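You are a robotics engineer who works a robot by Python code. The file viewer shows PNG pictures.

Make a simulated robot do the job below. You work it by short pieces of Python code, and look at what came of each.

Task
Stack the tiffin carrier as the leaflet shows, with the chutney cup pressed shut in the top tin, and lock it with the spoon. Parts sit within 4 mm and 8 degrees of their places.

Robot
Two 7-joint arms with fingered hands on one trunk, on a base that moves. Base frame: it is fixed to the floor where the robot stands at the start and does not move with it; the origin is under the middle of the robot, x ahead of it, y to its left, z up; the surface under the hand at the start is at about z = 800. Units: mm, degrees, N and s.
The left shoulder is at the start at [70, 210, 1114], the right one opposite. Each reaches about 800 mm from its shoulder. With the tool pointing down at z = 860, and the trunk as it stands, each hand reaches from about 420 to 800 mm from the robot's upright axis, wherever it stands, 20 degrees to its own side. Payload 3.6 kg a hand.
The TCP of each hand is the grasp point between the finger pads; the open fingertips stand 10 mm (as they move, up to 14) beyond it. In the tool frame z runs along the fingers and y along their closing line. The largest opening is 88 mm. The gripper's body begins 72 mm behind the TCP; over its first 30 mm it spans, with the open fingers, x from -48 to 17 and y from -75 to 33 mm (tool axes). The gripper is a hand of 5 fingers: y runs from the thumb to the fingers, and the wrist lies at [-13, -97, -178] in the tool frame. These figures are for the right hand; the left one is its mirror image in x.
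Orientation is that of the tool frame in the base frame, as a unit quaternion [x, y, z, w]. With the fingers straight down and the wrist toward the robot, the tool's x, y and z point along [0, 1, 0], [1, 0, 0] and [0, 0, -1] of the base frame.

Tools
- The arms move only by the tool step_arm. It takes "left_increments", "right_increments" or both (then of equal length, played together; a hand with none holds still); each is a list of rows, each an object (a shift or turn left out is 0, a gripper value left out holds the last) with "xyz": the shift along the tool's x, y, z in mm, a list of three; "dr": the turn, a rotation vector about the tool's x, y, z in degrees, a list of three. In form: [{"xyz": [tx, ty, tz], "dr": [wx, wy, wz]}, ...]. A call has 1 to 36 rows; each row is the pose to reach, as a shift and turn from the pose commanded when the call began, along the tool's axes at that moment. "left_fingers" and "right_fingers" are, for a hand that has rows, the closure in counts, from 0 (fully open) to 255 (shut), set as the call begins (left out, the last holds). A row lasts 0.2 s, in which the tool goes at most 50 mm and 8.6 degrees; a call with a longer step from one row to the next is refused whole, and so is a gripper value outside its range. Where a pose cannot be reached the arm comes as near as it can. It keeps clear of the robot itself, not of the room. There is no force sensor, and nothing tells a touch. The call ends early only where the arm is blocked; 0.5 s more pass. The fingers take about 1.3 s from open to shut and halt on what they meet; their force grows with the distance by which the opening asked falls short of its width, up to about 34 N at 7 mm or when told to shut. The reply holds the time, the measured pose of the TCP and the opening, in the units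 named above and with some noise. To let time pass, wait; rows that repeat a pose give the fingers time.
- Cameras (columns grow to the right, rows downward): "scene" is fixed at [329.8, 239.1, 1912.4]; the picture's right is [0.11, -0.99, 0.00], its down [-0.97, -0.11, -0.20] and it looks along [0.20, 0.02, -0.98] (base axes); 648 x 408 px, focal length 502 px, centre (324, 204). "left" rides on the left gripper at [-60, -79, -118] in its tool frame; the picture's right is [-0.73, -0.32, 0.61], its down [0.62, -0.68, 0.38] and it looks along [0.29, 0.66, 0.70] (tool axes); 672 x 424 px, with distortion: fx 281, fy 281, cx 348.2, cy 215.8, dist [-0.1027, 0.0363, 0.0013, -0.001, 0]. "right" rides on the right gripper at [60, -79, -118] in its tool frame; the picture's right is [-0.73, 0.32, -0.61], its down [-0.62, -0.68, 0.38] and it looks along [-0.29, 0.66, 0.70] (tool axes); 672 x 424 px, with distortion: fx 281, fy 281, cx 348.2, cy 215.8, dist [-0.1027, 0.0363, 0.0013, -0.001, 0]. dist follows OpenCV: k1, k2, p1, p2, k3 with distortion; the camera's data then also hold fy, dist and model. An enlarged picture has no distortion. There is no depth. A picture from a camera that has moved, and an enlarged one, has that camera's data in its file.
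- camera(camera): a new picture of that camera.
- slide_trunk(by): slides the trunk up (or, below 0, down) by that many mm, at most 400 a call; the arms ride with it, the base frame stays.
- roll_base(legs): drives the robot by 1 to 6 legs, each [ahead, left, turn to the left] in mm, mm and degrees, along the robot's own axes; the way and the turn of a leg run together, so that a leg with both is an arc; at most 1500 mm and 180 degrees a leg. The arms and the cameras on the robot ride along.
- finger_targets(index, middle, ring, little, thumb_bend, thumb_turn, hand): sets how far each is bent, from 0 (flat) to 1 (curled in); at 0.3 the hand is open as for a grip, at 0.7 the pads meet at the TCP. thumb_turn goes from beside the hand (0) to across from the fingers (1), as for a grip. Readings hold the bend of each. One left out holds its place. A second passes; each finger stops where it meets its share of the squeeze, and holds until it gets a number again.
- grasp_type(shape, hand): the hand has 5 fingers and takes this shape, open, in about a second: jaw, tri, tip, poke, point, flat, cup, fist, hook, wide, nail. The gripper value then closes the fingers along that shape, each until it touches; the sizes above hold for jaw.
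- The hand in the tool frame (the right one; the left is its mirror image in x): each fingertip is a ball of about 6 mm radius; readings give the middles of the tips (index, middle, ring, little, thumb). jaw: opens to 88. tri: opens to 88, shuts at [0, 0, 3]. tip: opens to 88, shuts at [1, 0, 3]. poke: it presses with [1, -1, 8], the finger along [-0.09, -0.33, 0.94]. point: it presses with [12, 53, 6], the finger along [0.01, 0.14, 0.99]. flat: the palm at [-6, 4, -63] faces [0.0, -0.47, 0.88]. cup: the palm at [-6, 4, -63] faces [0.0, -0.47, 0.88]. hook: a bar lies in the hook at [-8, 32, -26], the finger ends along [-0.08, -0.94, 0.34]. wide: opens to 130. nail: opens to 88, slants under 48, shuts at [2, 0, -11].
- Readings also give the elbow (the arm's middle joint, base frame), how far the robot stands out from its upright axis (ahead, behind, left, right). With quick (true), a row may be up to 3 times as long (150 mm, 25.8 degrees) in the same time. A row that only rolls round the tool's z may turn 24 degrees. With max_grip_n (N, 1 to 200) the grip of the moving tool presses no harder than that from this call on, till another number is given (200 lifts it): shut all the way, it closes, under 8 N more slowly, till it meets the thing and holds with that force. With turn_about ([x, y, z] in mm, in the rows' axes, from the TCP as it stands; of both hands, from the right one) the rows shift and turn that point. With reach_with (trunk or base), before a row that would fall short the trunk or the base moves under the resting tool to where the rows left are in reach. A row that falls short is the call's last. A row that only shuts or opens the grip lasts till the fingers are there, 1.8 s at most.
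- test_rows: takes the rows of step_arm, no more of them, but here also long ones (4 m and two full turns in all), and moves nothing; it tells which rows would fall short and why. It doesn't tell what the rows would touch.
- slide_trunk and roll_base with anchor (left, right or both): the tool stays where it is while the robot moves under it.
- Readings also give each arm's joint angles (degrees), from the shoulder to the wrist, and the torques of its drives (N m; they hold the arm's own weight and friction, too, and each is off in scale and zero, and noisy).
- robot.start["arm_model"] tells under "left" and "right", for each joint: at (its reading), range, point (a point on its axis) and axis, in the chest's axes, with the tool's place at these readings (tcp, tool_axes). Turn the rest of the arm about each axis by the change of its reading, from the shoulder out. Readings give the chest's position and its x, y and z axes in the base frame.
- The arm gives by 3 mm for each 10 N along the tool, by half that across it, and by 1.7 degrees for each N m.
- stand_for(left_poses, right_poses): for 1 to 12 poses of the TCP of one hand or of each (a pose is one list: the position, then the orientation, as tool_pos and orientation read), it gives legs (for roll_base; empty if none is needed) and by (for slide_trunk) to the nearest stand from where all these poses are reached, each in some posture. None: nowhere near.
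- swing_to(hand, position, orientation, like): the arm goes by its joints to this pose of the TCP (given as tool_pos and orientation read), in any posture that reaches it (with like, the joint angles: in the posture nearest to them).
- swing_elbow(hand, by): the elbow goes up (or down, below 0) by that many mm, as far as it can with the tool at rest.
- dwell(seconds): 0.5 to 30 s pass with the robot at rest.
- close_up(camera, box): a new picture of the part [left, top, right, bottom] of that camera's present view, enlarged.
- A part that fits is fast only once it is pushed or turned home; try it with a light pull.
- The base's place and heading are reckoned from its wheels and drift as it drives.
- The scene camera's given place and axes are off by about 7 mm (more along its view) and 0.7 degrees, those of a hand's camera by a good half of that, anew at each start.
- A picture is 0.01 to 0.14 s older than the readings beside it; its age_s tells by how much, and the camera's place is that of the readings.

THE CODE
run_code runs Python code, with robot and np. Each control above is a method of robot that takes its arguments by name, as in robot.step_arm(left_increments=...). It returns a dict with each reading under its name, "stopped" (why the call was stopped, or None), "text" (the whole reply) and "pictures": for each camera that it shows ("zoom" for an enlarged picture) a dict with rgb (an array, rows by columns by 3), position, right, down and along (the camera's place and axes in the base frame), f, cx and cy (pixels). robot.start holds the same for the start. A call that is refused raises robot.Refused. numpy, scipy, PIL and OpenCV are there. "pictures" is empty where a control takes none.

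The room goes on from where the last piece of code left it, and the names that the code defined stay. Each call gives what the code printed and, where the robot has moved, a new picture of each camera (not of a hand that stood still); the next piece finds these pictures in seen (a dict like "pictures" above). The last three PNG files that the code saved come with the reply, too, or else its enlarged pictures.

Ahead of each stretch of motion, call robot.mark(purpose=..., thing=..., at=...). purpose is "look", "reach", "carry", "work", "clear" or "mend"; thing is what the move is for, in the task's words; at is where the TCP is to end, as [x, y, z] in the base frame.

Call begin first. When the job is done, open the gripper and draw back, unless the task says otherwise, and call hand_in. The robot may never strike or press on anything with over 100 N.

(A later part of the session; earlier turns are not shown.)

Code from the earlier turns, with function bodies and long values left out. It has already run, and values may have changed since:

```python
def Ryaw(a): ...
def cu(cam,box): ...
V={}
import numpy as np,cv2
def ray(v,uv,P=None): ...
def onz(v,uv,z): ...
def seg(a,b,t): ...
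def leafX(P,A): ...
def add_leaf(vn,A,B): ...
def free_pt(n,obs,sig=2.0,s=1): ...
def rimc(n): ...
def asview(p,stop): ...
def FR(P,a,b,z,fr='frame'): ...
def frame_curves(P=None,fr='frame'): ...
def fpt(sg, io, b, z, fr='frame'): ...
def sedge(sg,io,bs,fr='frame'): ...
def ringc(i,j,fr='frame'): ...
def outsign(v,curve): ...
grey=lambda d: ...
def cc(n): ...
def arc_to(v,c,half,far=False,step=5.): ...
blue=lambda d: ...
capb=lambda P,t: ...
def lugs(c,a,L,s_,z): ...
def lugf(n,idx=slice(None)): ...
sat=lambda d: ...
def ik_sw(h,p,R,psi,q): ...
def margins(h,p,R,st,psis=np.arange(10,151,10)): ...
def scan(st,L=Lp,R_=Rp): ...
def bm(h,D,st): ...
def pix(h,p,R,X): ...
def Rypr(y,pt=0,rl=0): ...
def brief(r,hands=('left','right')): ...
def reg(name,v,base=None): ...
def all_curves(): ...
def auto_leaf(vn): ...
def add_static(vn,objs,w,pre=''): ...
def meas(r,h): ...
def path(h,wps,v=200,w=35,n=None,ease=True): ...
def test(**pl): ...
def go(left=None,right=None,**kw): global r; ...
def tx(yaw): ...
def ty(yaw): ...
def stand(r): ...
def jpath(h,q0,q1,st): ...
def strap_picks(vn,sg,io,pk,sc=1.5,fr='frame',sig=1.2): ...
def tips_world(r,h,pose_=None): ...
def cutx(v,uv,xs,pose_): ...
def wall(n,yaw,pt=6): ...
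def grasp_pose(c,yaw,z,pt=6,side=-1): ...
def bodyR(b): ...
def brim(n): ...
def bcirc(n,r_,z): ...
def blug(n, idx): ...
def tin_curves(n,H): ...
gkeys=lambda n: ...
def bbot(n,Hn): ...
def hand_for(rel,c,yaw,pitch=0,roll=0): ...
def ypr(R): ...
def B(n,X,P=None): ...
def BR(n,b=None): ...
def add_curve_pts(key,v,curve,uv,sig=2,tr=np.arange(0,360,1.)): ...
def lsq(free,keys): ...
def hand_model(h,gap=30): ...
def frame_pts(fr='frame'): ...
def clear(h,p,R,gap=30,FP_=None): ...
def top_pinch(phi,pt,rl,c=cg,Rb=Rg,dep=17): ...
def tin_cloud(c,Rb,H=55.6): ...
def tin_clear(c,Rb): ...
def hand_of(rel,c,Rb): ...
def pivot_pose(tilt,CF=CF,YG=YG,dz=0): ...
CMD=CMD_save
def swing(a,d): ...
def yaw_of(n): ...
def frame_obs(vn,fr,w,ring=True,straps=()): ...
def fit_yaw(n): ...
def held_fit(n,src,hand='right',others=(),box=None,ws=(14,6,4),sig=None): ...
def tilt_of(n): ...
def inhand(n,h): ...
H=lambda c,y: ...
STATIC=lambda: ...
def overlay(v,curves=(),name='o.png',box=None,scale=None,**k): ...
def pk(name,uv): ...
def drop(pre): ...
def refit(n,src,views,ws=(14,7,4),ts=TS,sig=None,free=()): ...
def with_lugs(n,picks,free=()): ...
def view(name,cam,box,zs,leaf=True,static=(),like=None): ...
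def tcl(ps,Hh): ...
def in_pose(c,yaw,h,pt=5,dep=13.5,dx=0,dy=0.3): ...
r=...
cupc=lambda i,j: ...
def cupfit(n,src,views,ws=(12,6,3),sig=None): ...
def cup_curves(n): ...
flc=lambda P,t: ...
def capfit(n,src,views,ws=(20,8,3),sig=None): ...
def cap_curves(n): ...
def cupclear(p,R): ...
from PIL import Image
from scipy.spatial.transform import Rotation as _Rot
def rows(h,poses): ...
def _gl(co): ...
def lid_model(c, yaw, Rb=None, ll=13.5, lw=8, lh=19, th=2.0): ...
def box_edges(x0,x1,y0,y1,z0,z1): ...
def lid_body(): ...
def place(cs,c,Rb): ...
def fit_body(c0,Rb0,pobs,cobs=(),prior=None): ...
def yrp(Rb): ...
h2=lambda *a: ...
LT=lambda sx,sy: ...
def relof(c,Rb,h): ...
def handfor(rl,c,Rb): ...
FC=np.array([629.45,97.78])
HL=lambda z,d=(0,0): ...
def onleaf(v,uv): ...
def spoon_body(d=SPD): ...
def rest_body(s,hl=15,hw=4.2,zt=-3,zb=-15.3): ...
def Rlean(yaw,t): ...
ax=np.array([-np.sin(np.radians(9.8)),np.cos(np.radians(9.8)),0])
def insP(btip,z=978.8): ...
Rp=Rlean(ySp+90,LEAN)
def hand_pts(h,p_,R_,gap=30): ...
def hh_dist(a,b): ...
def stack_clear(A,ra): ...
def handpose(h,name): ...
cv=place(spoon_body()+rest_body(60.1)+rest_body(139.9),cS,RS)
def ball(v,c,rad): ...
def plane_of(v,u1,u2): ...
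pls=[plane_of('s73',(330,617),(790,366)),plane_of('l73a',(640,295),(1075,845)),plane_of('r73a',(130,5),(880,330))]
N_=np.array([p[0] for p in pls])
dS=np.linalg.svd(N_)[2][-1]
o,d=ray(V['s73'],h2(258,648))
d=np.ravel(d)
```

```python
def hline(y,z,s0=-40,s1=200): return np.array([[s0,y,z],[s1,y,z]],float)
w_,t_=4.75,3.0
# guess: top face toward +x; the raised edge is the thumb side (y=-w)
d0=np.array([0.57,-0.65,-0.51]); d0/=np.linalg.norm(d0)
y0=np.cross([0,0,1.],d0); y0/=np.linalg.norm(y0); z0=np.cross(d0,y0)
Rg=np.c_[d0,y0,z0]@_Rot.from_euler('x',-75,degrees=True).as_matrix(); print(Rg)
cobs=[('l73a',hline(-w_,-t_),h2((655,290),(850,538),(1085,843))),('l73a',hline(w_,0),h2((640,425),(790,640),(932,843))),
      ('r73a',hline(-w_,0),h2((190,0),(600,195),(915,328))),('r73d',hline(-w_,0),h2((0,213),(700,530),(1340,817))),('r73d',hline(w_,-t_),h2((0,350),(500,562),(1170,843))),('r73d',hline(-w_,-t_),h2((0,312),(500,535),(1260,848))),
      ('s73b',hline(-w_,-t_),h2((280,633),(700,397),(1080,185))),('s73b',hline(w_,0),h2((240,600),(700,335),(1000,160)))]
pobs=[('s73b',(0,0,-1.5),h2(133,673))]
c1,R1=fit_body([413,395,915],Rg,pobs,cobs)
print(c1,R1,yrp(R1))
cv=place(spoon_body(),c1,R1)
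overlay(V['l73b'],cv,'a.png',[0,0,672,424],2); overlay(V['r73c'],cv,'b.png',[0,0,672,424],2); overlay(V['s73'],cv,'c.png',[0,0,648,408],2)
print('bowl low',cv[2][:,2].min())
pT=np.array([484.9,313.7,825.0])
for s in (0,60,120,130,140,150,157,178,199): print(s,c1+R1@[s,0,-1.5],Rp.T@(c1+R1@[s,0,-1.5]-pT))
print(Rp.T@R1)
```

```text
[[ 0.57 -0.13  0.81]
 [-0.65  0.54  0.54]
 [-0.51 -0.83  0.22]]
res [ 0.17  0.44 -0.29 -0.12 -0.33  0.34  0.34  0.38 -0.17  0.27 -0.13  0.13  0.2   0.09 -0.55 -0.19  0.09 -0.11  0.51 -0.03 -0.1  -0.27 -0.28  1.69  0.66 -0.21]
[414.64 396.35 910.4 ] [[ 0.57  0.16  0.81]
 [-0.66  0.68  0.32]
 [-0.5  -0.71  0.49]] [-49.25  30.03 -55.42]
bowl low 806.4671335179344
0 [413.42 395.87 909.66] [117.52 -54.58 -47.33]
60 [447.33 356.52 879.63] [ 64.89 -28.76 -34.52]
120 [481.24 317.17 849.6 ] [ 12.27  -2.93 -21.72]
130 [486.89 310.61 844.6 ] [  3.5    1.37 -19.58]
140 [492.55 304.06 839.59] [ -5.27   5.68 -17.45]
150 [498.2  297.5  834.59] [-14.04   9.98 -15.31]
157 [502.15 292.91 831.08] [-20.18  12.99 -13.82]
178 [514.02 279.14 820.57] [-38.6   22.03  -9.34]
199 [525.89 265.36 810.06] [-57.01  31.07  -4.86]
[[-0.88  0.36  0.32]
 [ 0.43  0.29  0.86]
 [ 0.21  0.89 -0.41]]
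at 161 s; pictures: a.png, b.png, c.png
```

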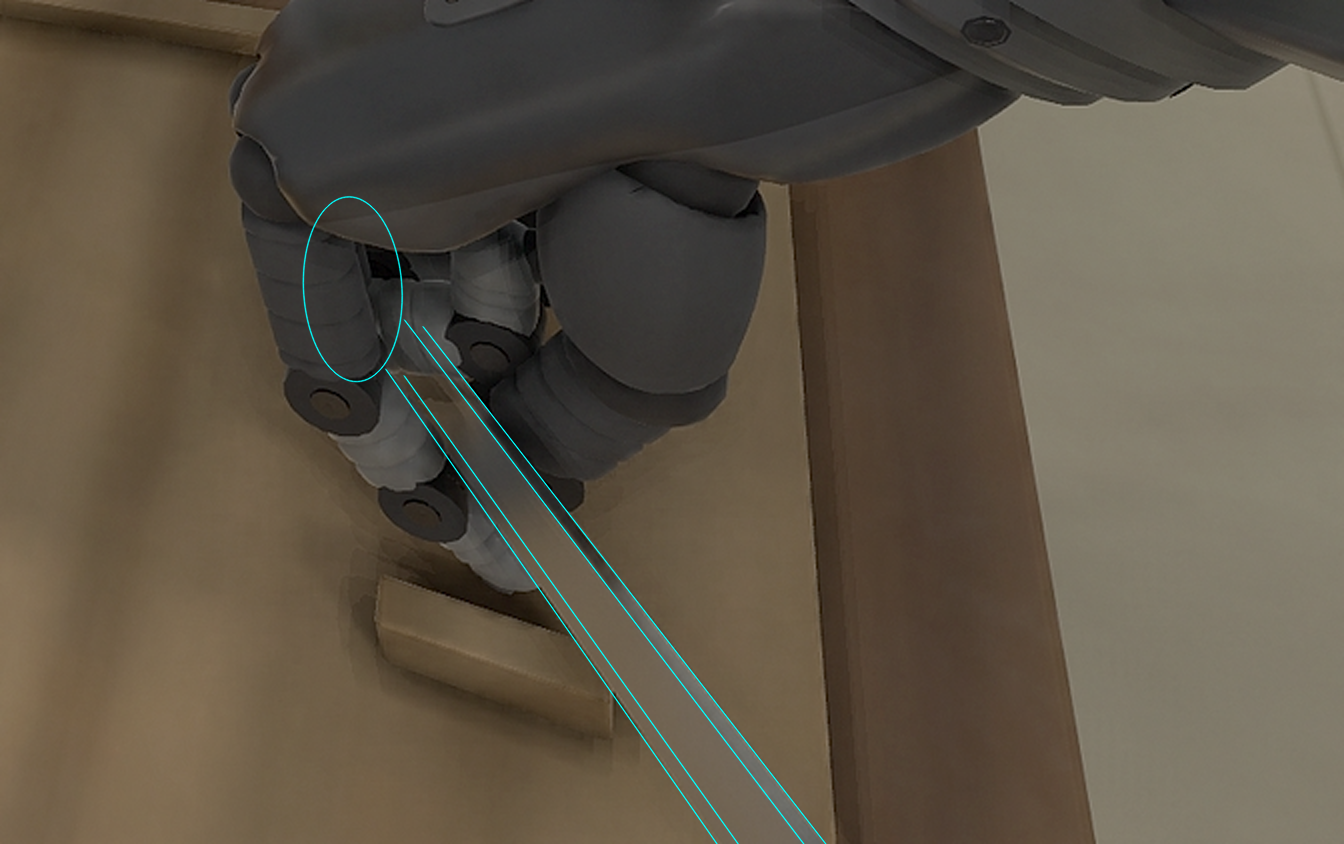

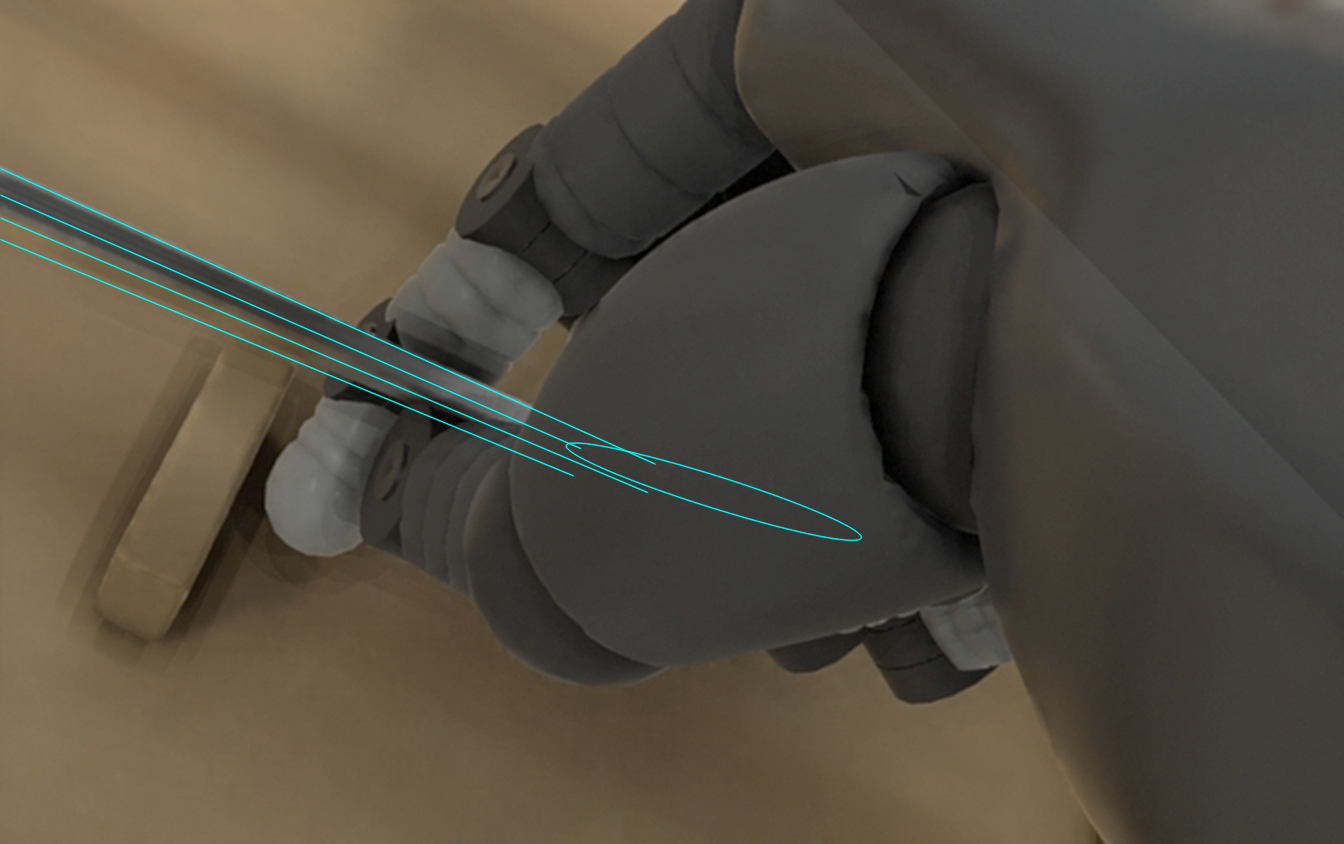

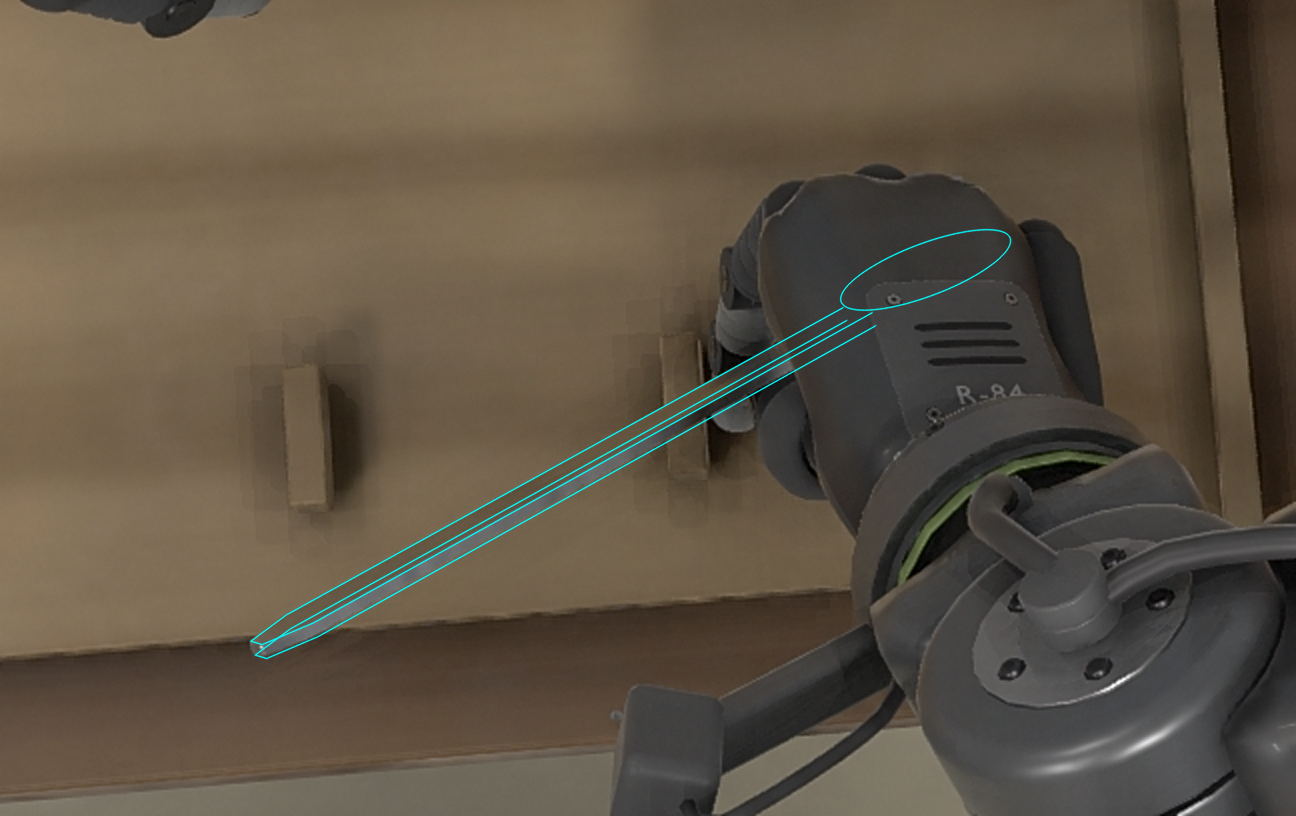

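```python
pT=np.array([484.9,313.7,825.0]); RT=Rp.copy()
pcmd,Rcmd=CMD['right']
relS=relof(c1,R1,'right')
def Sp(yaw,pitch,roll): return _Rot.from_euler('ZYX',[yaw,pitch,roll],degrees=True).as_matrix()
def HS(pt_,Rb,s=130):  # hand pose that puts the handle's mid-plane point s at pt_
    return handfor(relS,np.asarray(pt_,float)-Rb@[s,0,-1.5],Rb)
f0=c1+R1@[130,0,-1.5]; print(f0)
w1=HS(f0+[3,0,12],Sp(-53,26,-55)); w2=HS(f0+[28,-5,22],Sp(-76,0,-42))
pl_=path('right',[w1,w2],v=40,w=20)
for p_,R_ in pl_:
    A,ra=hand_pts('right',p_,R_,0); c_=p_+R_@relS[0]; Rb=R_@relS[1]; S=np.vstack(place(spoon_body(),c_,Rb))
    print(p_,ypr(R_),'hand low',round((A[:,2]-ra).min()),'spoon low',round(S[:,2].min()),'tip',c_,round(hh_dist((A,ra),hand_pts('left',*CMD['left'],45))))
test(right=pl_)
st=stand(r)
Rflat=Sp(-80.2,0,0)
for nm,pt_ in (('w2',None),('tray',[520,250,880]),('front',[520,80,900]),('start',np.array([*FC,978.8])+ax*(-80-130)),('end',np.array([*FC,978.8])+ax*(55-130))):
    p_,R_=w2 if pt_ is None else HS(pt_,Rflat); m=margins('right',p_,R_,st); m2=sorted(m,key=lambda a:-a[0])
    print(nm,p_,ypr(R_),[round(float(a[0])) for a in m],np.round(m2[0][1]) if m2 else None,round(stack_clear(*hand_pts('right',p_,R_,0))))
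```

```text
[486.89 310.61 844.6 ]
[486.82 313.37 827.92] [ 9.61 -0.77 18.86] hand low 816 spoon low 812 tip [416.61 399.13 911.78] 127
[489.32 312.65 832.95] [ 7.47 -2.07 17.03] hand low 821 spoon low 819 tip [420.24 403.36 912.44] 124
[492.31 311.6  836.47] [ 5.04 -4.06 15.  ] hand low 825 spoon low 825 tip [424.43 407.76 910.38] 122
[495.52 310.33 837.94] [ 2.66 -6.23 13.04] hand low 827 spoon low 829 tip [429.2  411.71 906.06] 120
[498.77 309.02 839.15] [ 0.35 -8.47 11.16] hand low 828 spoon low 833 tip [434.46 415.37 901.37] 119
[502.01 307.71 840.35] [ -1.9  -10.79   9.36] hand low 829 spoon low 837 tip [440.17 418.74 896.63] 118
[505.25 306.4  841.56] [ -4.09 -13.17   7.64] hand low 830 spoon low 841 tip [446.33 421.8  891.85] 115
[508.49 305.1  842.76] [ -6.24 -15.61   5.99] hand low 831 spoon low 844 tip [452.91 424.53 887.06] 113
[511.73 303.79 843.97] [ -8.33 -18.12   4.43] hand low 832 spoon low 848 tip [459.9  426.92 882.3 ] 111
[514.98 302.48 845.18] [-10.39 -20.67   2.93] hand low 833 spoon low 851 tip [467.29 428.94 877.58] 109
[518.22 301.17 846.38] [-12.41 -23.28   1.51] hand low 834 spoon low 854 tip [475.05 430.59 872.93] 107
[520.65 300.19 847.29] [-13.91 -25.26   0.5 ] hand low 835 spoon low 857 tip [481.11 431.57 869.51] 105
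[521.95 299.67 847.77] [-14.7  -26.32  -0.03] hand low 835 spoon low 858 tip [484.42 432.   867.71] 105
right hand would fall short: row 10, 11, 12, 13 (row 10: joint 2, 6 at its end (1 is at the shoulder); short by 2.0 mm and 4.0 degrees; the last pose is in reach with the trunk moved by -400.0 mm; with reach_with the robot looks for a place from which the rows are in reach)
right fingertips at the last pose, as now bent (base frame): [[519.0, 304.0, 849.0], [497.0, 298.0, 891.0], [488.0, 286.0, 894.0], [484.0, 277.0, 898.0], [525.0, 295.0, 854.0]]
w2 [521.95 299.67 847.77] [-14.7  -26.32  -0.03] [-11, -16, -20, -24, -27, -28, -29, -28, -26, -24, -20, -16, -11, -10, -15] [  92.  -33. -144.   78.   62.  -87.  150.] 128
tray [537.65 245.46 869.62] [-46.46 -58.83  38.34] [-7, -13, -19, -25, -30, -35, -39, -43, -45, -46, -46, -45, -42, -38, -34] [ 13.  -8. -62.  71.  86.  88. -65.] 88
front [537.65  75.46 889.62] [-46.46 -58.83  38.34] [8, 0, -8, -16, -24, -31, -39, -45, -50, -55, -57, -58, -56, -52, -47] [ -6.  15. -45. 105. -95. -73. 112.] 16
start [ 682.84 -113.7   968.42] [-46.46 -58.83  38.34] [31, 35, 35, 34, 26, 19, 12, 5, -1, -7, -13, -18, -21, -24, -26] [ -2.  23.  -8. 109. -69. -39. 103.] 55
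end [659.86  19.33 968.42] [-46.46 -58.83  38.34] [31, 25, 17, 9, 2, -5, -12, -18, -24, -29, -33, -35, -37, -37, -35] [  2.   8. -21. 108. -82. -48.  97.] -15
at 161 s; pictures: scene
```

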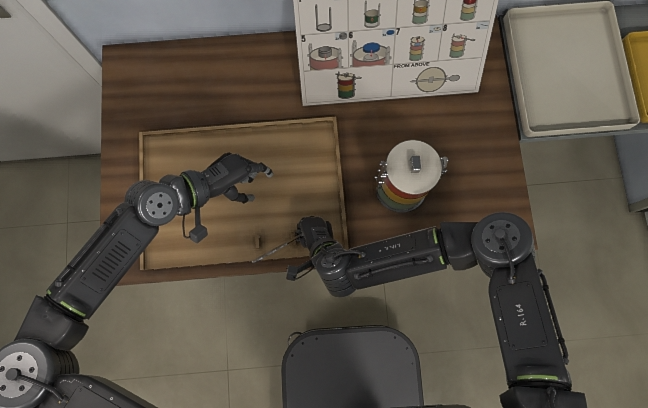

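```python
for pt_,a in (([560,325,850],(-50,8,-45)),([560,325,850],(-45,8,-40)),([560,325,850],(-40,8,-35)),([570,325,850],(-35,8,-30)),([570,325,850],(-30,8,-20)),([580,325,860],(-20,5,-10)),([580,325,860],(-10,0,0))):
    p_,R_=HS(pt_,Sp(*a)); m=margins('right',p_,R_,st); m2=sorted(m,key=lambda a:-a[0])
    A,ra=hand_pts('right',p_,R_,0); c_=p_+R_@relS[0]; Rb=R_@relS[1]; S=np.vstack(place(spoon_body(),c_,Rb))
    print(pt_,a,p_,ypr(R_),[round(float(a[0])) for a in m],np.round(m2[0][1]) if m2 else None)
    print('    stack',round(stack_clear(A,ra)),'hand low',round((A[:,2]-ra).min()),'spoon low',round(S[:,2].min()),'tip',c_,'end',c_+Rb@[199,0,0],round(hh_dist((A,ra),hand_pts('left',*CMD['left'],45))))
sv=V['s0']
print([onz(asview(seen['scene'],'s0'),np.array(q,float),812) for q in [(141,132),(336,119),(346,251),(141,267)]])
print([onz(asview(seen['scene'],'s0'),np.array(q,float),800) for q in [(100,286),(537,249),(520,138)]])
print(robot.start['arm_model']['right']['range'])
```

```text
[560, 325, 850] (-50, 8, -45) [566.43 324.2  830.06] [  9.19 -19.75   5.9 ] [14, 14, 11, 8, 6, 5, 5, 5, 5, 7, 9, 11, 8, 2, -4] [ 24.  -5. -56.  83. -29. -67.  65.]
    stack 117 hand low 818 spoon low 834 tip [478.16 424.19 869.14] end [604.83 273.23 841.45] 98
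[560, 325, 850] (-45, 8, -40) [567.69 325.88 830.51] [ 12.45 -23.96   8.7 ] [16, 20, 18, 15, 13, 11, 10, 9, 9, 9, 10, 12, 7, 1, -5] [ 22.  -3. -56.  85. -31. -59.  65.]
    stack 115 hand low 818 spoon low 835 tip [469.77 416.6  869.23] end [609.11 277.25 841.53] 111
[560, 325, 850] (-40, 8, -35) [568.67 327.72 831.11] [ 15.41 -28.09  11.74] [18, 23, 26, 23, 20, 18, 16, 14, 13, 12, 12, 12, 6, -1, -7] [ 26.   3. -63.  86. -30. -54.  74.]
    stack 113 hand low 818 spoon low 836 tip [462.07 408.3  869.31] end [613.03 281.63 841.61] 124
[570, 325, 850] (-35, 8, -30) [579.37 329.67 831.83] [ 18.04 -32.11  15.09] [20, 24, 28, 30, 30, 27, 24, 21, 19, 17, 16, 12, 5, -2, -9] [ 31.   7. -69.  85. -31. -48.  84.]
    stack 100 hand low 819 spoon low 837 tip [465.12 399.35 869.38] end [626.55 286.32 841.68] 128
[570, 325, 850] (-30, 8, -20) [580.59 332.82 833.68] [ 17.02 -39.71  22.94] [21, 26, 29, 32, 34, 34, 30, 26, 22, 18, 15, 10, 3, -4, -11] [ 41.  12. -86.  82. -43. -47. 114.]
    stack 91 hand low 819 spoon low 839 tip [458.94 389.71 869.49] end [629.6  291.18 841.79] 134
[580, 325, 860] (-20, 5, -10) [590.91 336.53 846.3 ] [ 20.93 -48.78  30.02] [22, 26, 30, 33, 35, 36, 37, 35, 29, 24, 19, 11, 3, -5, -13] [ 46.  14. -92.  76. 114.  41. -39.]
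    stack 65 hand low 824 spoon low 855 tip [458.51 369.49 872.8 ] end [644.8  301.69 855.46] 131
[580, 325, 860] (-10, 0, 0) [590.25 340.06 849.62] [ 23.74 -58.83  38.34] [20, 24, 28, 31, 33, 34, 34, 34, 30, 24, 19, 11, 3, -6, -14] [ 43.  11. -89.  64.  77.  41.  -5.]
    stack 42 hand low 789 spoon low 858 tip [451.97 347.57 861.5 ] end [647.95 313.02 861.5 ] 135
[array([693.89, 711.62, 812.  ]), array([774.66, 262.45, 812.  ]), array([467.96, 208.66, 812.  ]), array([384.44, 653.69, 812.  ])]
[array([334.16, 740.42, 800.  ]), array([ 519.81, -216.62,  800.  ]), array([ 778.56, -172.32,  800.  ])]
[[-66.0, 170.0], [-23.0, 147.0], [-147.0, 147.0], [2.0, 144.0], [-164.0, 164.0], [-81.0, 81.0], [-172.0, 172.0]]
at 161 s; pictures: none, as the robot has not moved
```

```python
w1=HS(f0+[6,2,12],Sp(-48,26,-54)); w2=HS([610,355,850],Sp(-35,8,-30))
pl_=path('right',[w1,w2],v=50,w=16)
for p_,R_ in pl_[::2]+pl_[-1:]:
    A,ra=hand_pts('right',p_,R_,0); c_=p_+R_@relS[0]; Rb=R_@relS[1]; S=np.vstack(place(spoon_body(),c_,Rb))
    print(p_,ypr(R_),'hand low',round((A[:,2]-ra).min()),'spoon low',round(S[:,2].min()),'tip',c_,round(hh_dist((A,ra),hand_pts('left',*CMD['left'],45))),round(stack_clear(A,ra)))
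test(right=pl_)
print(len(pl_),np.round(pix('left',*CMD['left'],np.array([w2[0],c_,c_+Rb@[178,0,0]]))[0]))
```

```text
[488.13 314.16 828.35] [11.17 -1.17 18.93] hand low 816 spoon low 812 tip [415.04 397.75 911.95] 128 127
[501.59 318.08 835.28] [11.99 -5.13 17.11] hand low 824 spoon low 823 tip [421.51 402.08 911.75] 122 125
[519.42 324.35 834.93] [12.81 -9.25 17.  ] hand low 824 spoon low 825 tip [432.95 406.19 906.65] 116 123
[537.35 330.69 834.37] [ 13.65 -13.36  16.83] hand low 823 spoon low 827 tip [444.87 410.33 900.88] 111 121
[555.28 337.02 833.82] [ 14.51 -17.46  16.6 ] hand low 822 spoon low 829 tip [457.21 414.46 894.68] 107 116
[573.21 343.36 833.26] [ 15.42 -21.57  16.29] hand low 821 spoon low 832 tip [469.99 418.59 888.06] 104 111
[591.13 349.69 832.71] [ 16.38 -25.67  15.9 ] hand low 820 spoon low 834 tip [483.24 422.75 881.07] 103 107
[609.06 356.03 832.15] [ 17.41 -29.76  15.42] hand low 819 spoon low 836 tip [496.99 426.93 873.74] 104 103
[619.37 359.67 831.83] [ 18.04 -32.11  15.09] hand low 819 spoon low 837 tip [505.12 429.35 869.38] 106 101
[619.37 359.67 831.83] [ 18.04 -32.11  15.09] hand low 819 spoon low 837 tip [505.12 429.35 869.38] 106 101
every row is in reach
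right fingertips at the last pose, as now bent (base frame): [[614.0, 361.0, 834.0], [601.0, 333.0, 870.0], [601.0, 317.0, 869.0], [604.0, 307.0, 870.0], [624.0, 357.0, 838.0]]
17 [[385. 354.]
 [440. 487.]
 [377. 317.]]
at 161 s; pictures: scene
```

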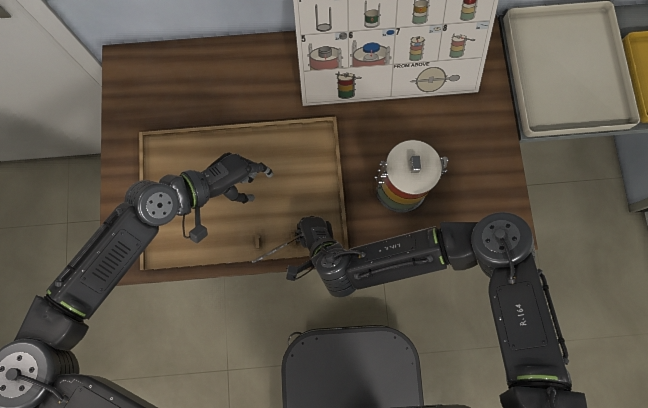

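```python
robot.mark(purpose='mend',thing='spoon',at=[float(x) for x in w2[0]])
wm=pl_[7]
go(right=path('right',[w1,wm],v=40,w=14))
p_,R_=CMD['right']; cP=p_+R_@relS[0]; RPd=R_@relS[1]
cv=place(spoon_body(),cP,RPd)
view('r74','right',[0,0,672,350],2.4,like='r73')
V['l74']=asview(cu('left',[390,280,620,424]),'l71')
V['s74']=asview(cu('scene',[236,180,364,262]),'s0')
overlay(V['r74'],cv,'a.png',[0,0,V['r74']['rgb'].shape[1],V['r74']['rgb'].shape[0]],0.7); overlay(V['l74'],cv,'b.png',[0,0,672,424],2); overlay(V['s74'],cv,'c.png',[0,0,648,408],2)
```

```text
t 163.4 stopped None
right [546.6, 334.6, 835.1] ypr [ 13.89 -15.66  17.11] gap 2.2 q [73.5, 4.6, -115.3, 91.0, 9.3, -63.1, 123.2] 
   tq [11.13, -2.03, 4.75, 0.59, -0.77, -0.46, 0.21] tips [[2.8, -1.7, 0.4], [-6.8, -0.8, -49.3], [-21.2, -3.4, -55.5], [-31.2, -4.7, -58.9], [-5.2, 5.7, -2.9]] bend [0.73, 1.0, 1.0, 1.0, 0.74, 1.0]
robot [68.0, 121.8, 9.6] chest [72.8, 124.5, 1203.0]
   err right [0.29 0.74 1.  ] [ 0.43 -0.16 -0.08]
leaf r74 62
leaf r74 62
r74 [-0.02  0.62 -0.4   0.03  0.07  0.07]
leaf_r74 n124 0.05
at 163 s; pictures: scene, right, a.png, b.png, c.png
```

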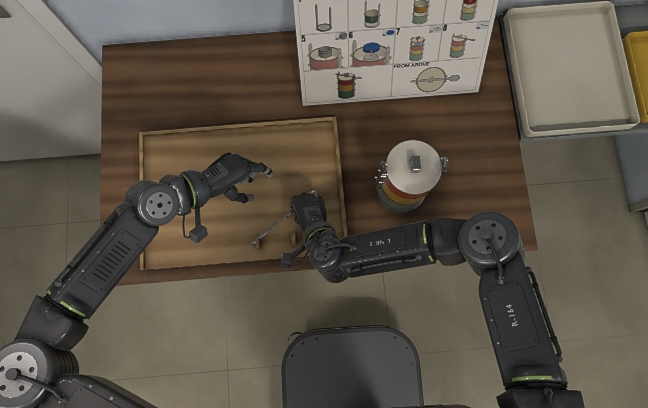

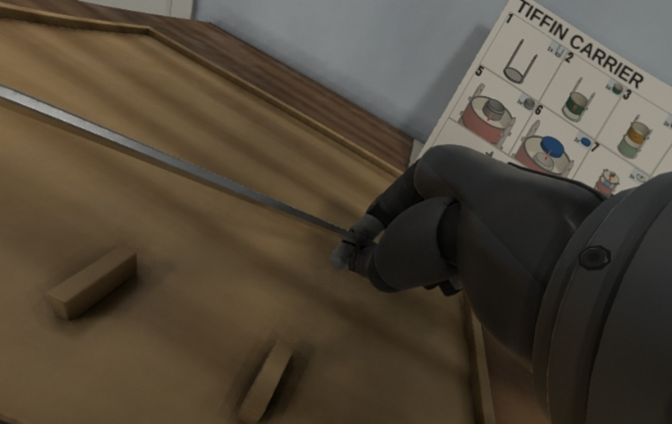

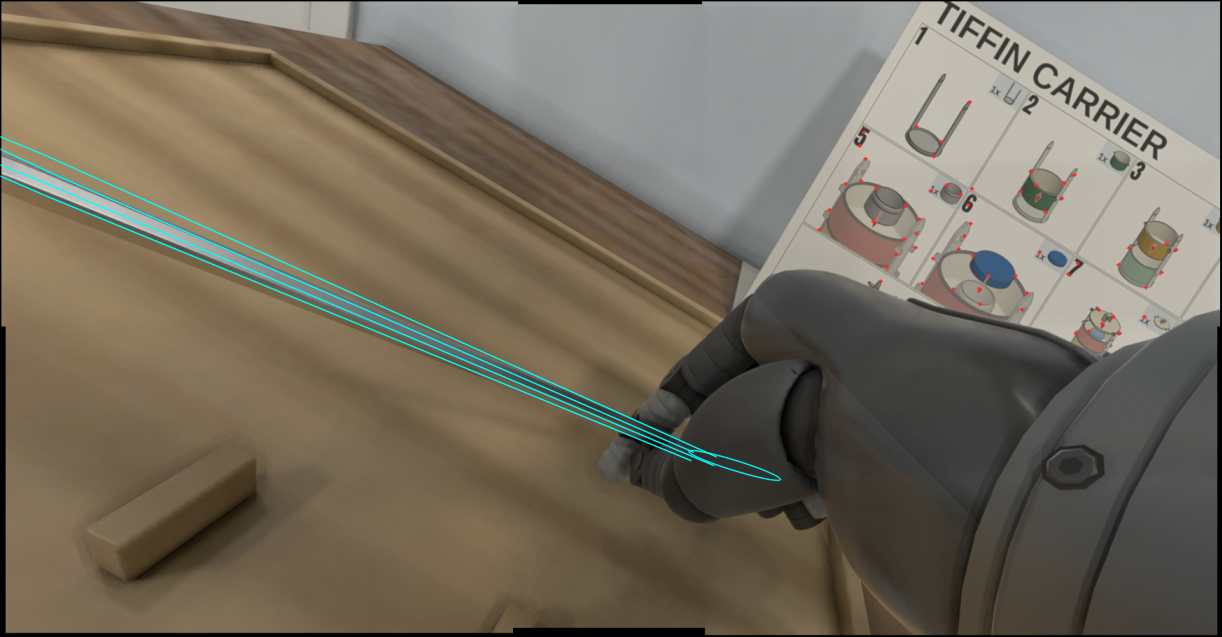

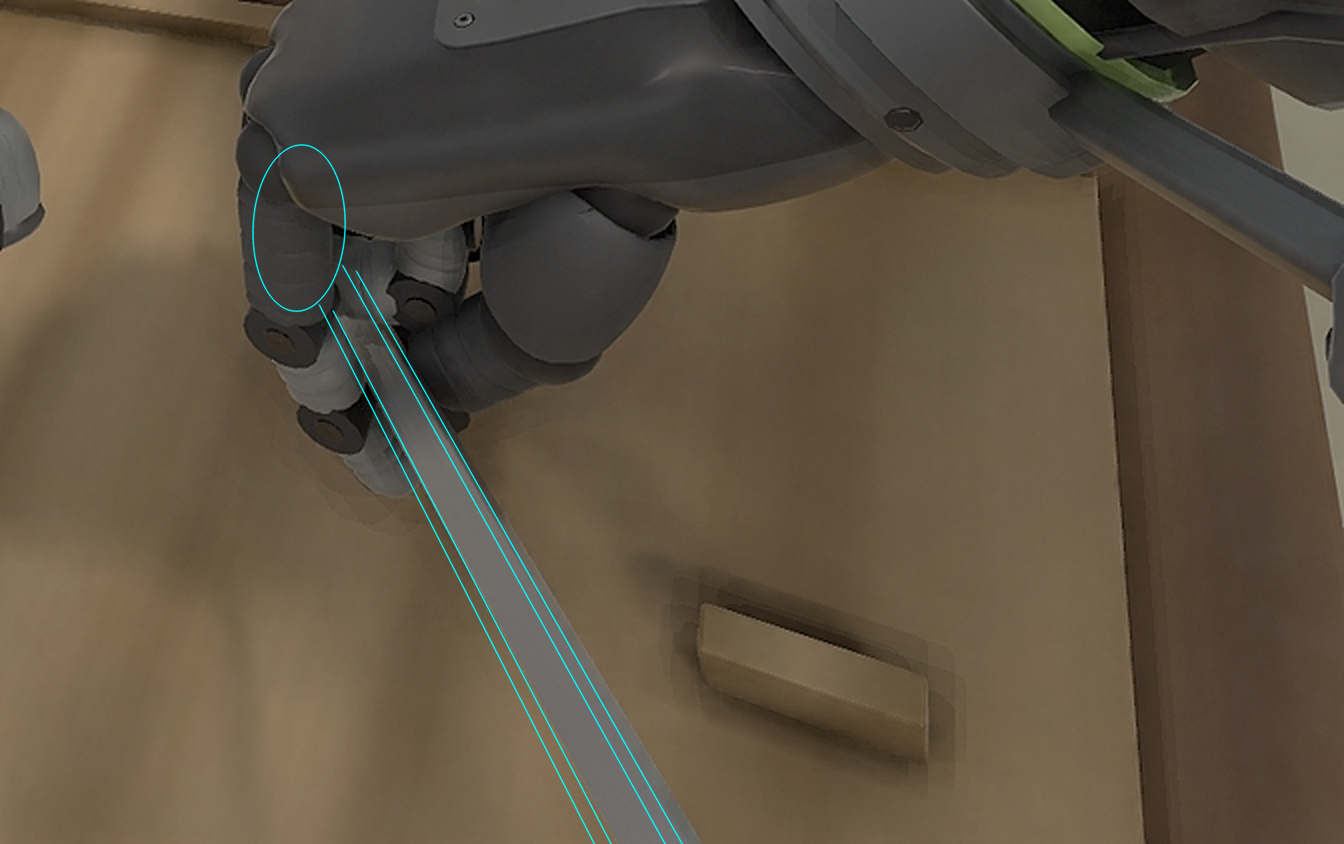

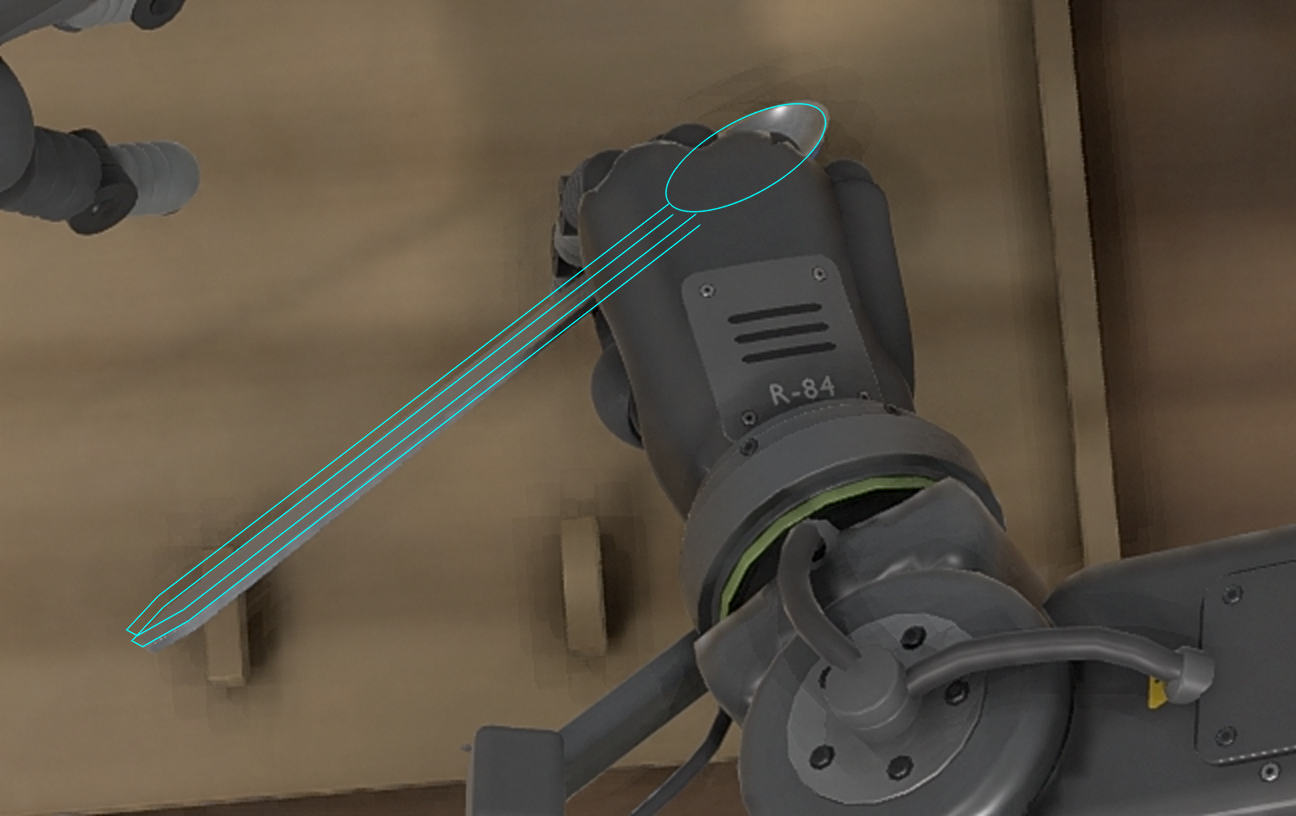

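```python
V['s74b']=asview(cu('scene',[296,180,336,206]),'s0')
Image.fromarray(V['s74b']['rgb']).resize((1296,816),Image.LANCZOS).save('a.png')
V['r74a']=asview(cu('right',[290,190,420,290]),'r74')
Image.fromarray(V['r74a']['rgb']).resize((1344,848),Image.LANCZOS).save('b.png')
V['l74a']=asview(cu('left',[415,310,500,375]),'l71')
im=np.array(V['l74a']['rgb']).astype(float); im=(255*(im/255)**0.7).astype(np.uint8)
Image.fromarray(im).resize((1344,848),Image.LANCZOS).save('c.png')
```

```text
at 163 s; pictures: a.png, b.png, c.png
```

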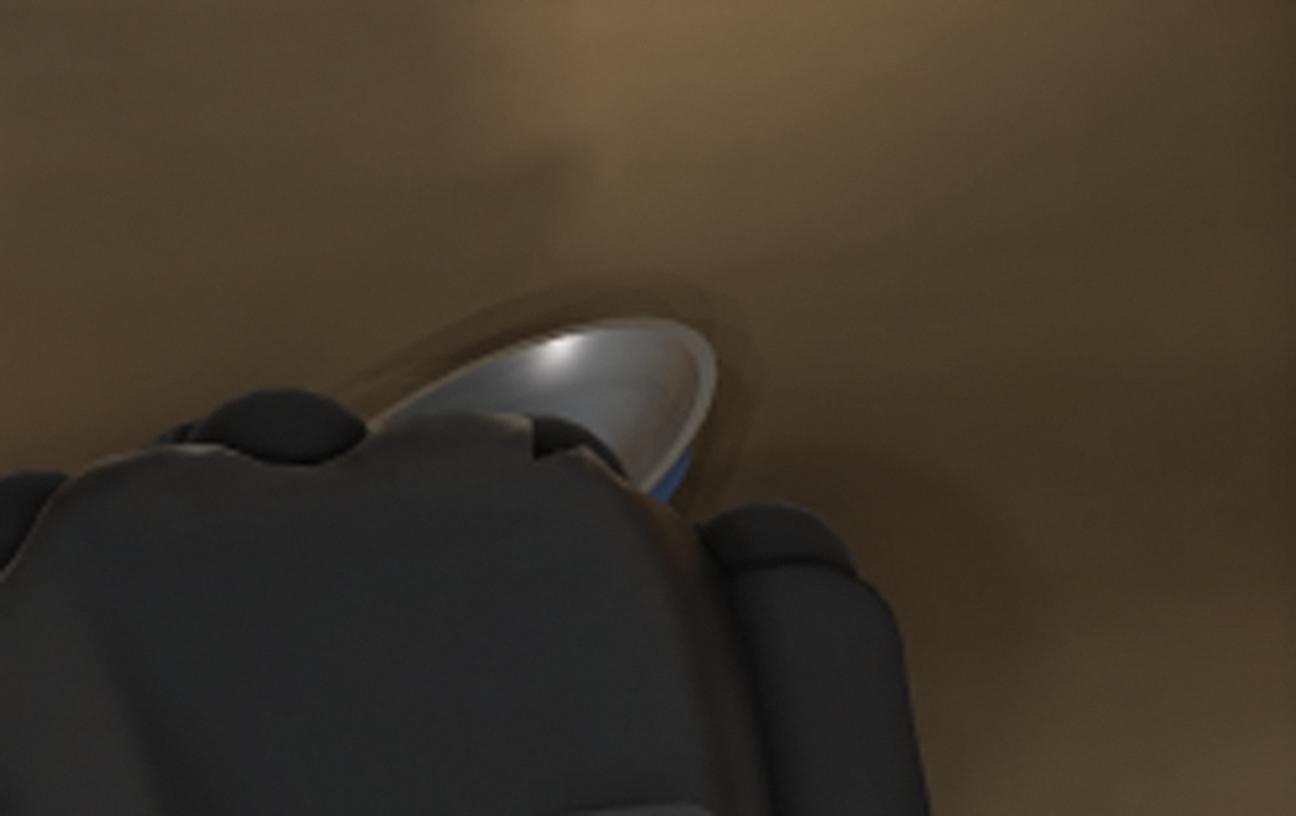

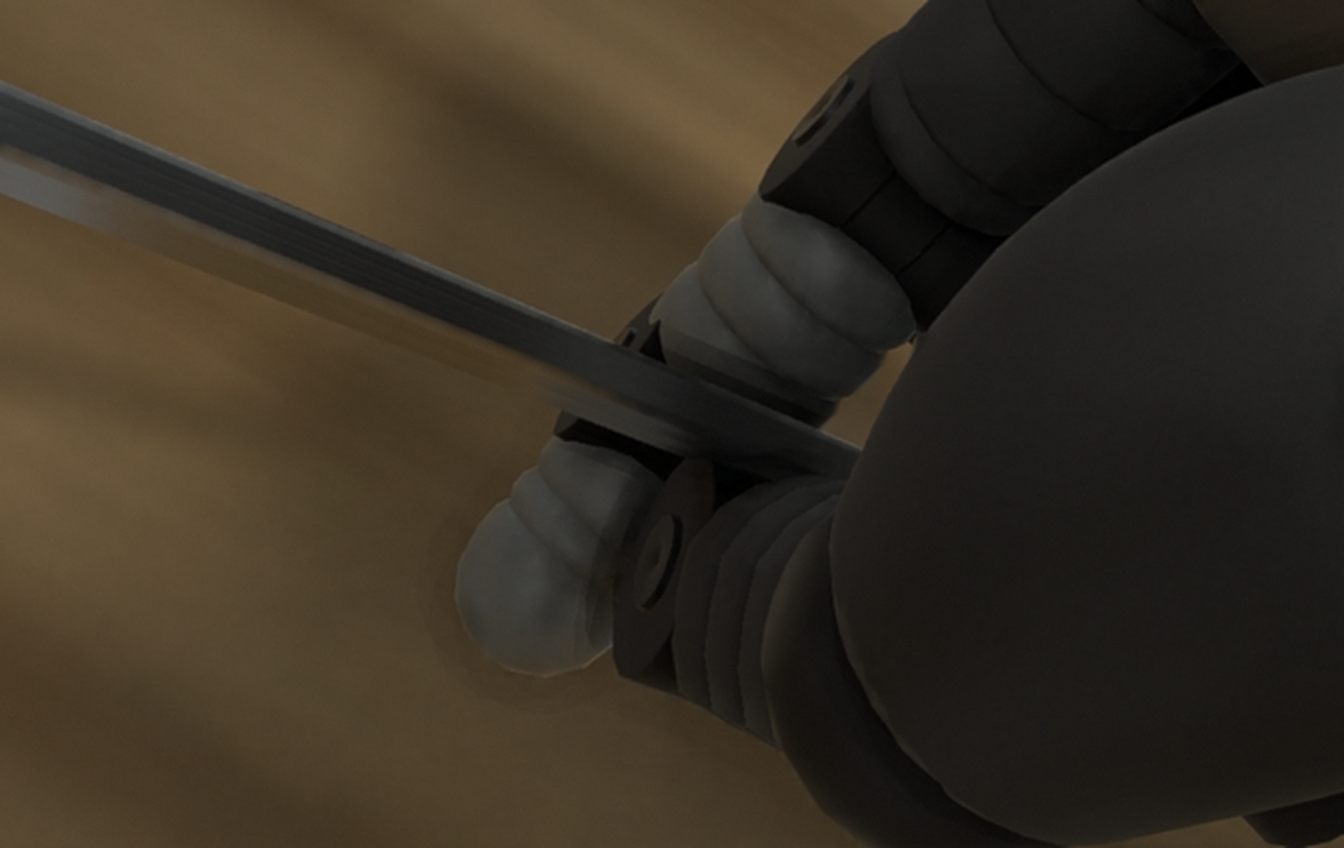

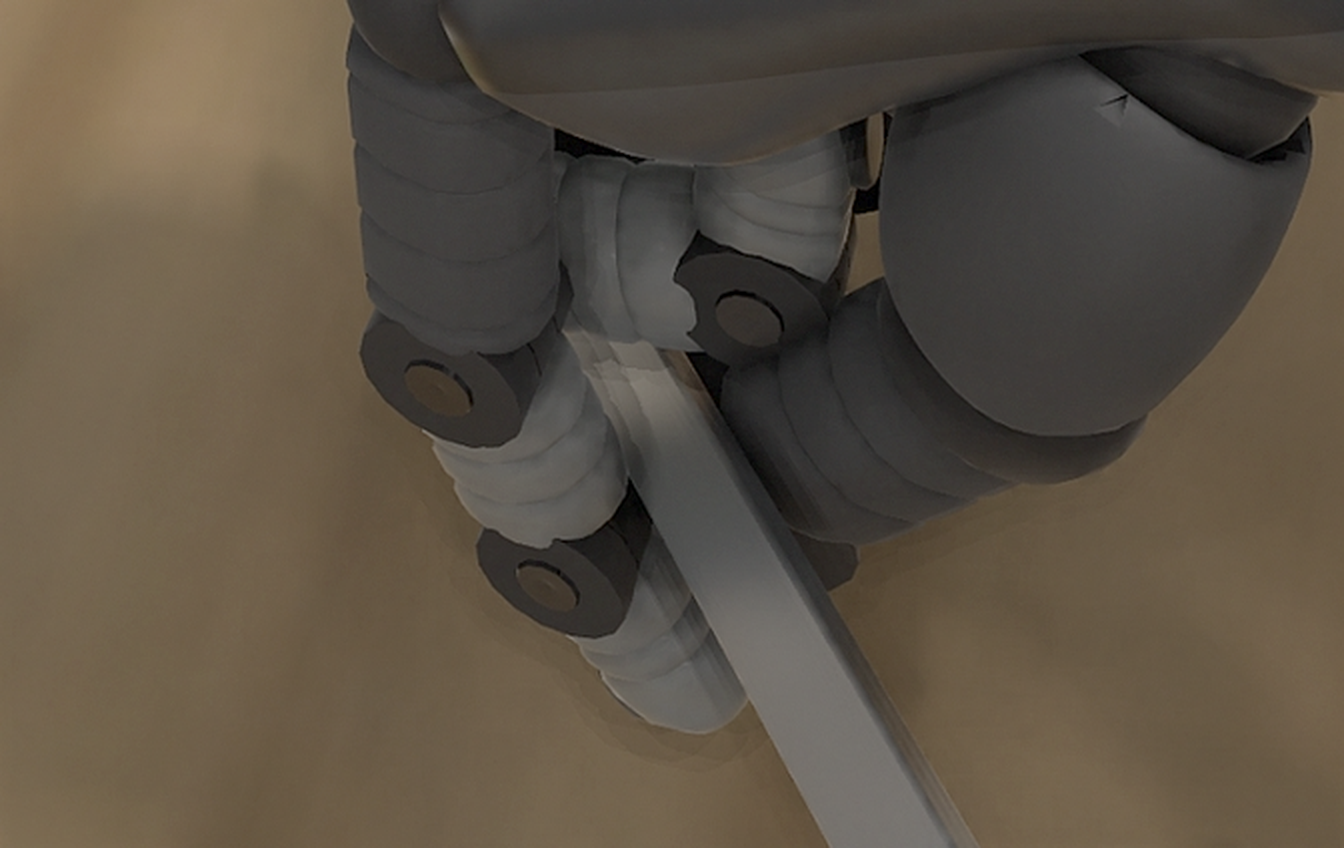

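```python
print({k:v for k,v in r.items() if k not in('pictures','text')}.keys())
print(r.get('right_elbow'),r.get('elbow'))
i_=r['text'].find('elbow'); print(r['text'][:2500])
w2=HS([602,350,848.5],Sp(-38,5,-30))
m=margins('right',*w2,st); print(w2[0],ypr(w2[1]),[round(float(a[0])) for a in m])
for yw in (45,52,60):
    m=margins('right',np.array([605,347,817.]),Ryaw(yw),st); m2=sorted(m,key=lambda a:-a[0]); print(yw,[round(float(a[0])) for a in m],np.round(m2[0][1]))
for b in (-80,0,66):
    m=margins('right',np.array([*FC,981.])+ax*(b-137),Ryaw(9.8),st); m2=sorted(m,key=lambda a:-a[0]); print(b,[round(float(a[0])) for a in m],np.round(m2[0][1]))
tp=np.array([[1,19,3.],[0,-20,3.],[0,-28,-13],[0,-25,-45]]); print(w2[0]+tp@w2[1].T)
```

```text
dict_keys(['stopped', 'time', 'left_tool_pos', 'left_orientation', 'left_finger_gap', 'left_shape', 'left_bend', 'left_fingertips', 'left_joint angles', 'left_joint torques', 'left_elbow', 'right_tool_pos', 'right_orientation', 'right_finger_gap', 'right_shape', 'right_bend', 'right_fingertips', 'right_joint angles', 'right_joint torques', 'right_elbow', "right joints allow a turn about the tool's z of", 'trunk travel left (down, up)', 'robot x, y, heading', 'stands out', 'chest position', 'chest axes'])
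[460.6, -24.9, 1103.3] None
time: 163.4
left_tool_pos: [545.0, 385.6, 1024.0]
left_orientation: [0.872, 0.418, -0.088, 0.238]
left_finger_gap: 43.4
left_shape: tip
left_bend: [0.5, 0.93, 0.95, 0.96, 0.5, 1.0]
left_fingertips: [[0.7, 26.4, 2.5], [7.0, -3.6, -39.9], [21.3, -6.5, -45.8], [29.7, -6.8, -51.7], [-0.8, -28.7, 2.1]]
left_joint angles: [83.5, 67.8, -92.4, 104.0, 132.5, -34.2, -32.4]
left_joint torques: [10.59, 1.53, 5.32, 0.33, 0.32, 0.4, 0.03]
left_elbow: [195.6, 636.4, 1186.4]
right_tool_pos: [546.6, 334.6, 835.1]
right_orientation: [0.588, 0.784, 0.197, -0.033]
right_finger_gap: 2.2
right_shape: tip
right_bend: [0.73, 1.0, 1.0, 1.0, 0.74, 1.0]
right_fingertips: [[2.8, -1.7, 0.4], [-6.8, -0.8, -49.3], [-21.2, -3.4, -55.5], [-31.2, -4.7, -58.9], [-5.2, 5.7, -2.9]]
right_joint angles: [73.5, 4.6, -115.3, 91.0, 9.3, -63.1, 123.2]
right_joint torques: [11.13, -2.03, 4.75, 0.59, -0.77, -0.46, 0.21]
right_elbow: [460.6, -24.9, 1103.3]
right joints allow a turn about the tool's z of: [90.0, -190.0]
trunk travel left (down, up): [-738.0, 202.0]
robot x, y, heading: [68.0, 121.8, 9.6]
stands out: [567.0, 267.0, 551.0, 276.0]
chest position: [72.8, 124.5, 1203.0]
chest axes: [[0.9856, 0.1689, -0.0029], [-0.1689, 0.9856, -0.0014], [0.0026, 0.0019, 1.0]]
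[612.35 353.59 830.62] [ 16.61 -33.88  12.2 ] [14, 18, 21, 23, 25, 26, 25, 23, 21, 20, 18, 13, 5, -2, -9]
45 [8, 11, 15, 18, 20, 21, 22, 22, 22, 20, 18, 15, 12, 4, -4] [ 66.  -1. -93.  61.  45. -45.  42.]
52 [8, 12, 15, 18, 20, 22, 23, 23, 22, 21, 19, 16, 12, 4, -4] [ 66.  -0. -93.  60.  52. -42.  31.]
60 [8, 12, 15, 18, 20, 22, 23, 23, 22, 21, 19, 17, 12, 3, -5] [ 66.  -0. -92.  57.  61. -39.  15.]
-80 [-20, -17, -12, -8, -2, 4, 10, 17, 24, 31, 13, -3, -14, -22, -30] [ 101.   70. -112.  106.   64.  -50.   47.]
0 [-22, -19, -16, -12, -7, -2, 4, 11, 17, 24, 20, 6, -5, -14, -21] [  99.   61. -109.  111.   57.  -57.   62.]
66 [-23, -21, -19, -15, -11, -6, -1, 5, 12, 19, 25, 13, 3, -6, -14] [ 108.   49. -121.  112. -124.   56. -102.]
[[628.46 360.08 838.95]
 [597.82 349.92 817.04]
 [584.07 342.29 825.56]
 [571.68 331.54 853.2 ]]
at 163 s; pictures: none, as the robot has not moved
```

```python
robot.mark(purpose='mend',thing='spoon',at=[float(x) for x in w2[0]])
go(right=path('right',[w2],v=45,w=16))
p_,R_=CMD['right']; cP=p_+R_@relS[0]; RPd=R_@relS[1]
cv=place(spoon_body(),cP,RPd)
V['s75']=asview(cu('scene',[236,160,364,242]),'s0')
overlay(V['s75'],cv,'a.png',[0,0,648,408],2)
V['l75']=asview(cu('left',[340,270,570,424]),'l71')
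overlay(V['l75'],cv,'b.png',[0,0,672,424],2)
```

```text
t 165.9 stopped None
right [612.6, 351.4, 832.7] ypr [ 16.34 -33.97  12.31] gap 1.7 q [67.8, -0.7, -116.6, 73.6, -11.1, -61.6, 125.7] 
   tq [10.42, -3.18, 4.03, -0.06, -0.85, -0.62, 0.21] tips [[2.8, -1.7, 0.4], [-6.8, -0.8, -49.3], [-21.2, -3.4, -55.5], [-31.2, -4.7, -58.9], [-5.2, 5.7, -2.9]] bend [0.73, 1.0, 1.0, 1.0, 0.74, 1.0]
robot [68.0, 121.8, 9.6] chest [72.9, 124.6, 1202.7]
   err right [ 0.25 -2.19  2.08] [ 0.11 -0.06 -0.21]
at 166 s; pictures: scene, right, a.png, b.png
```

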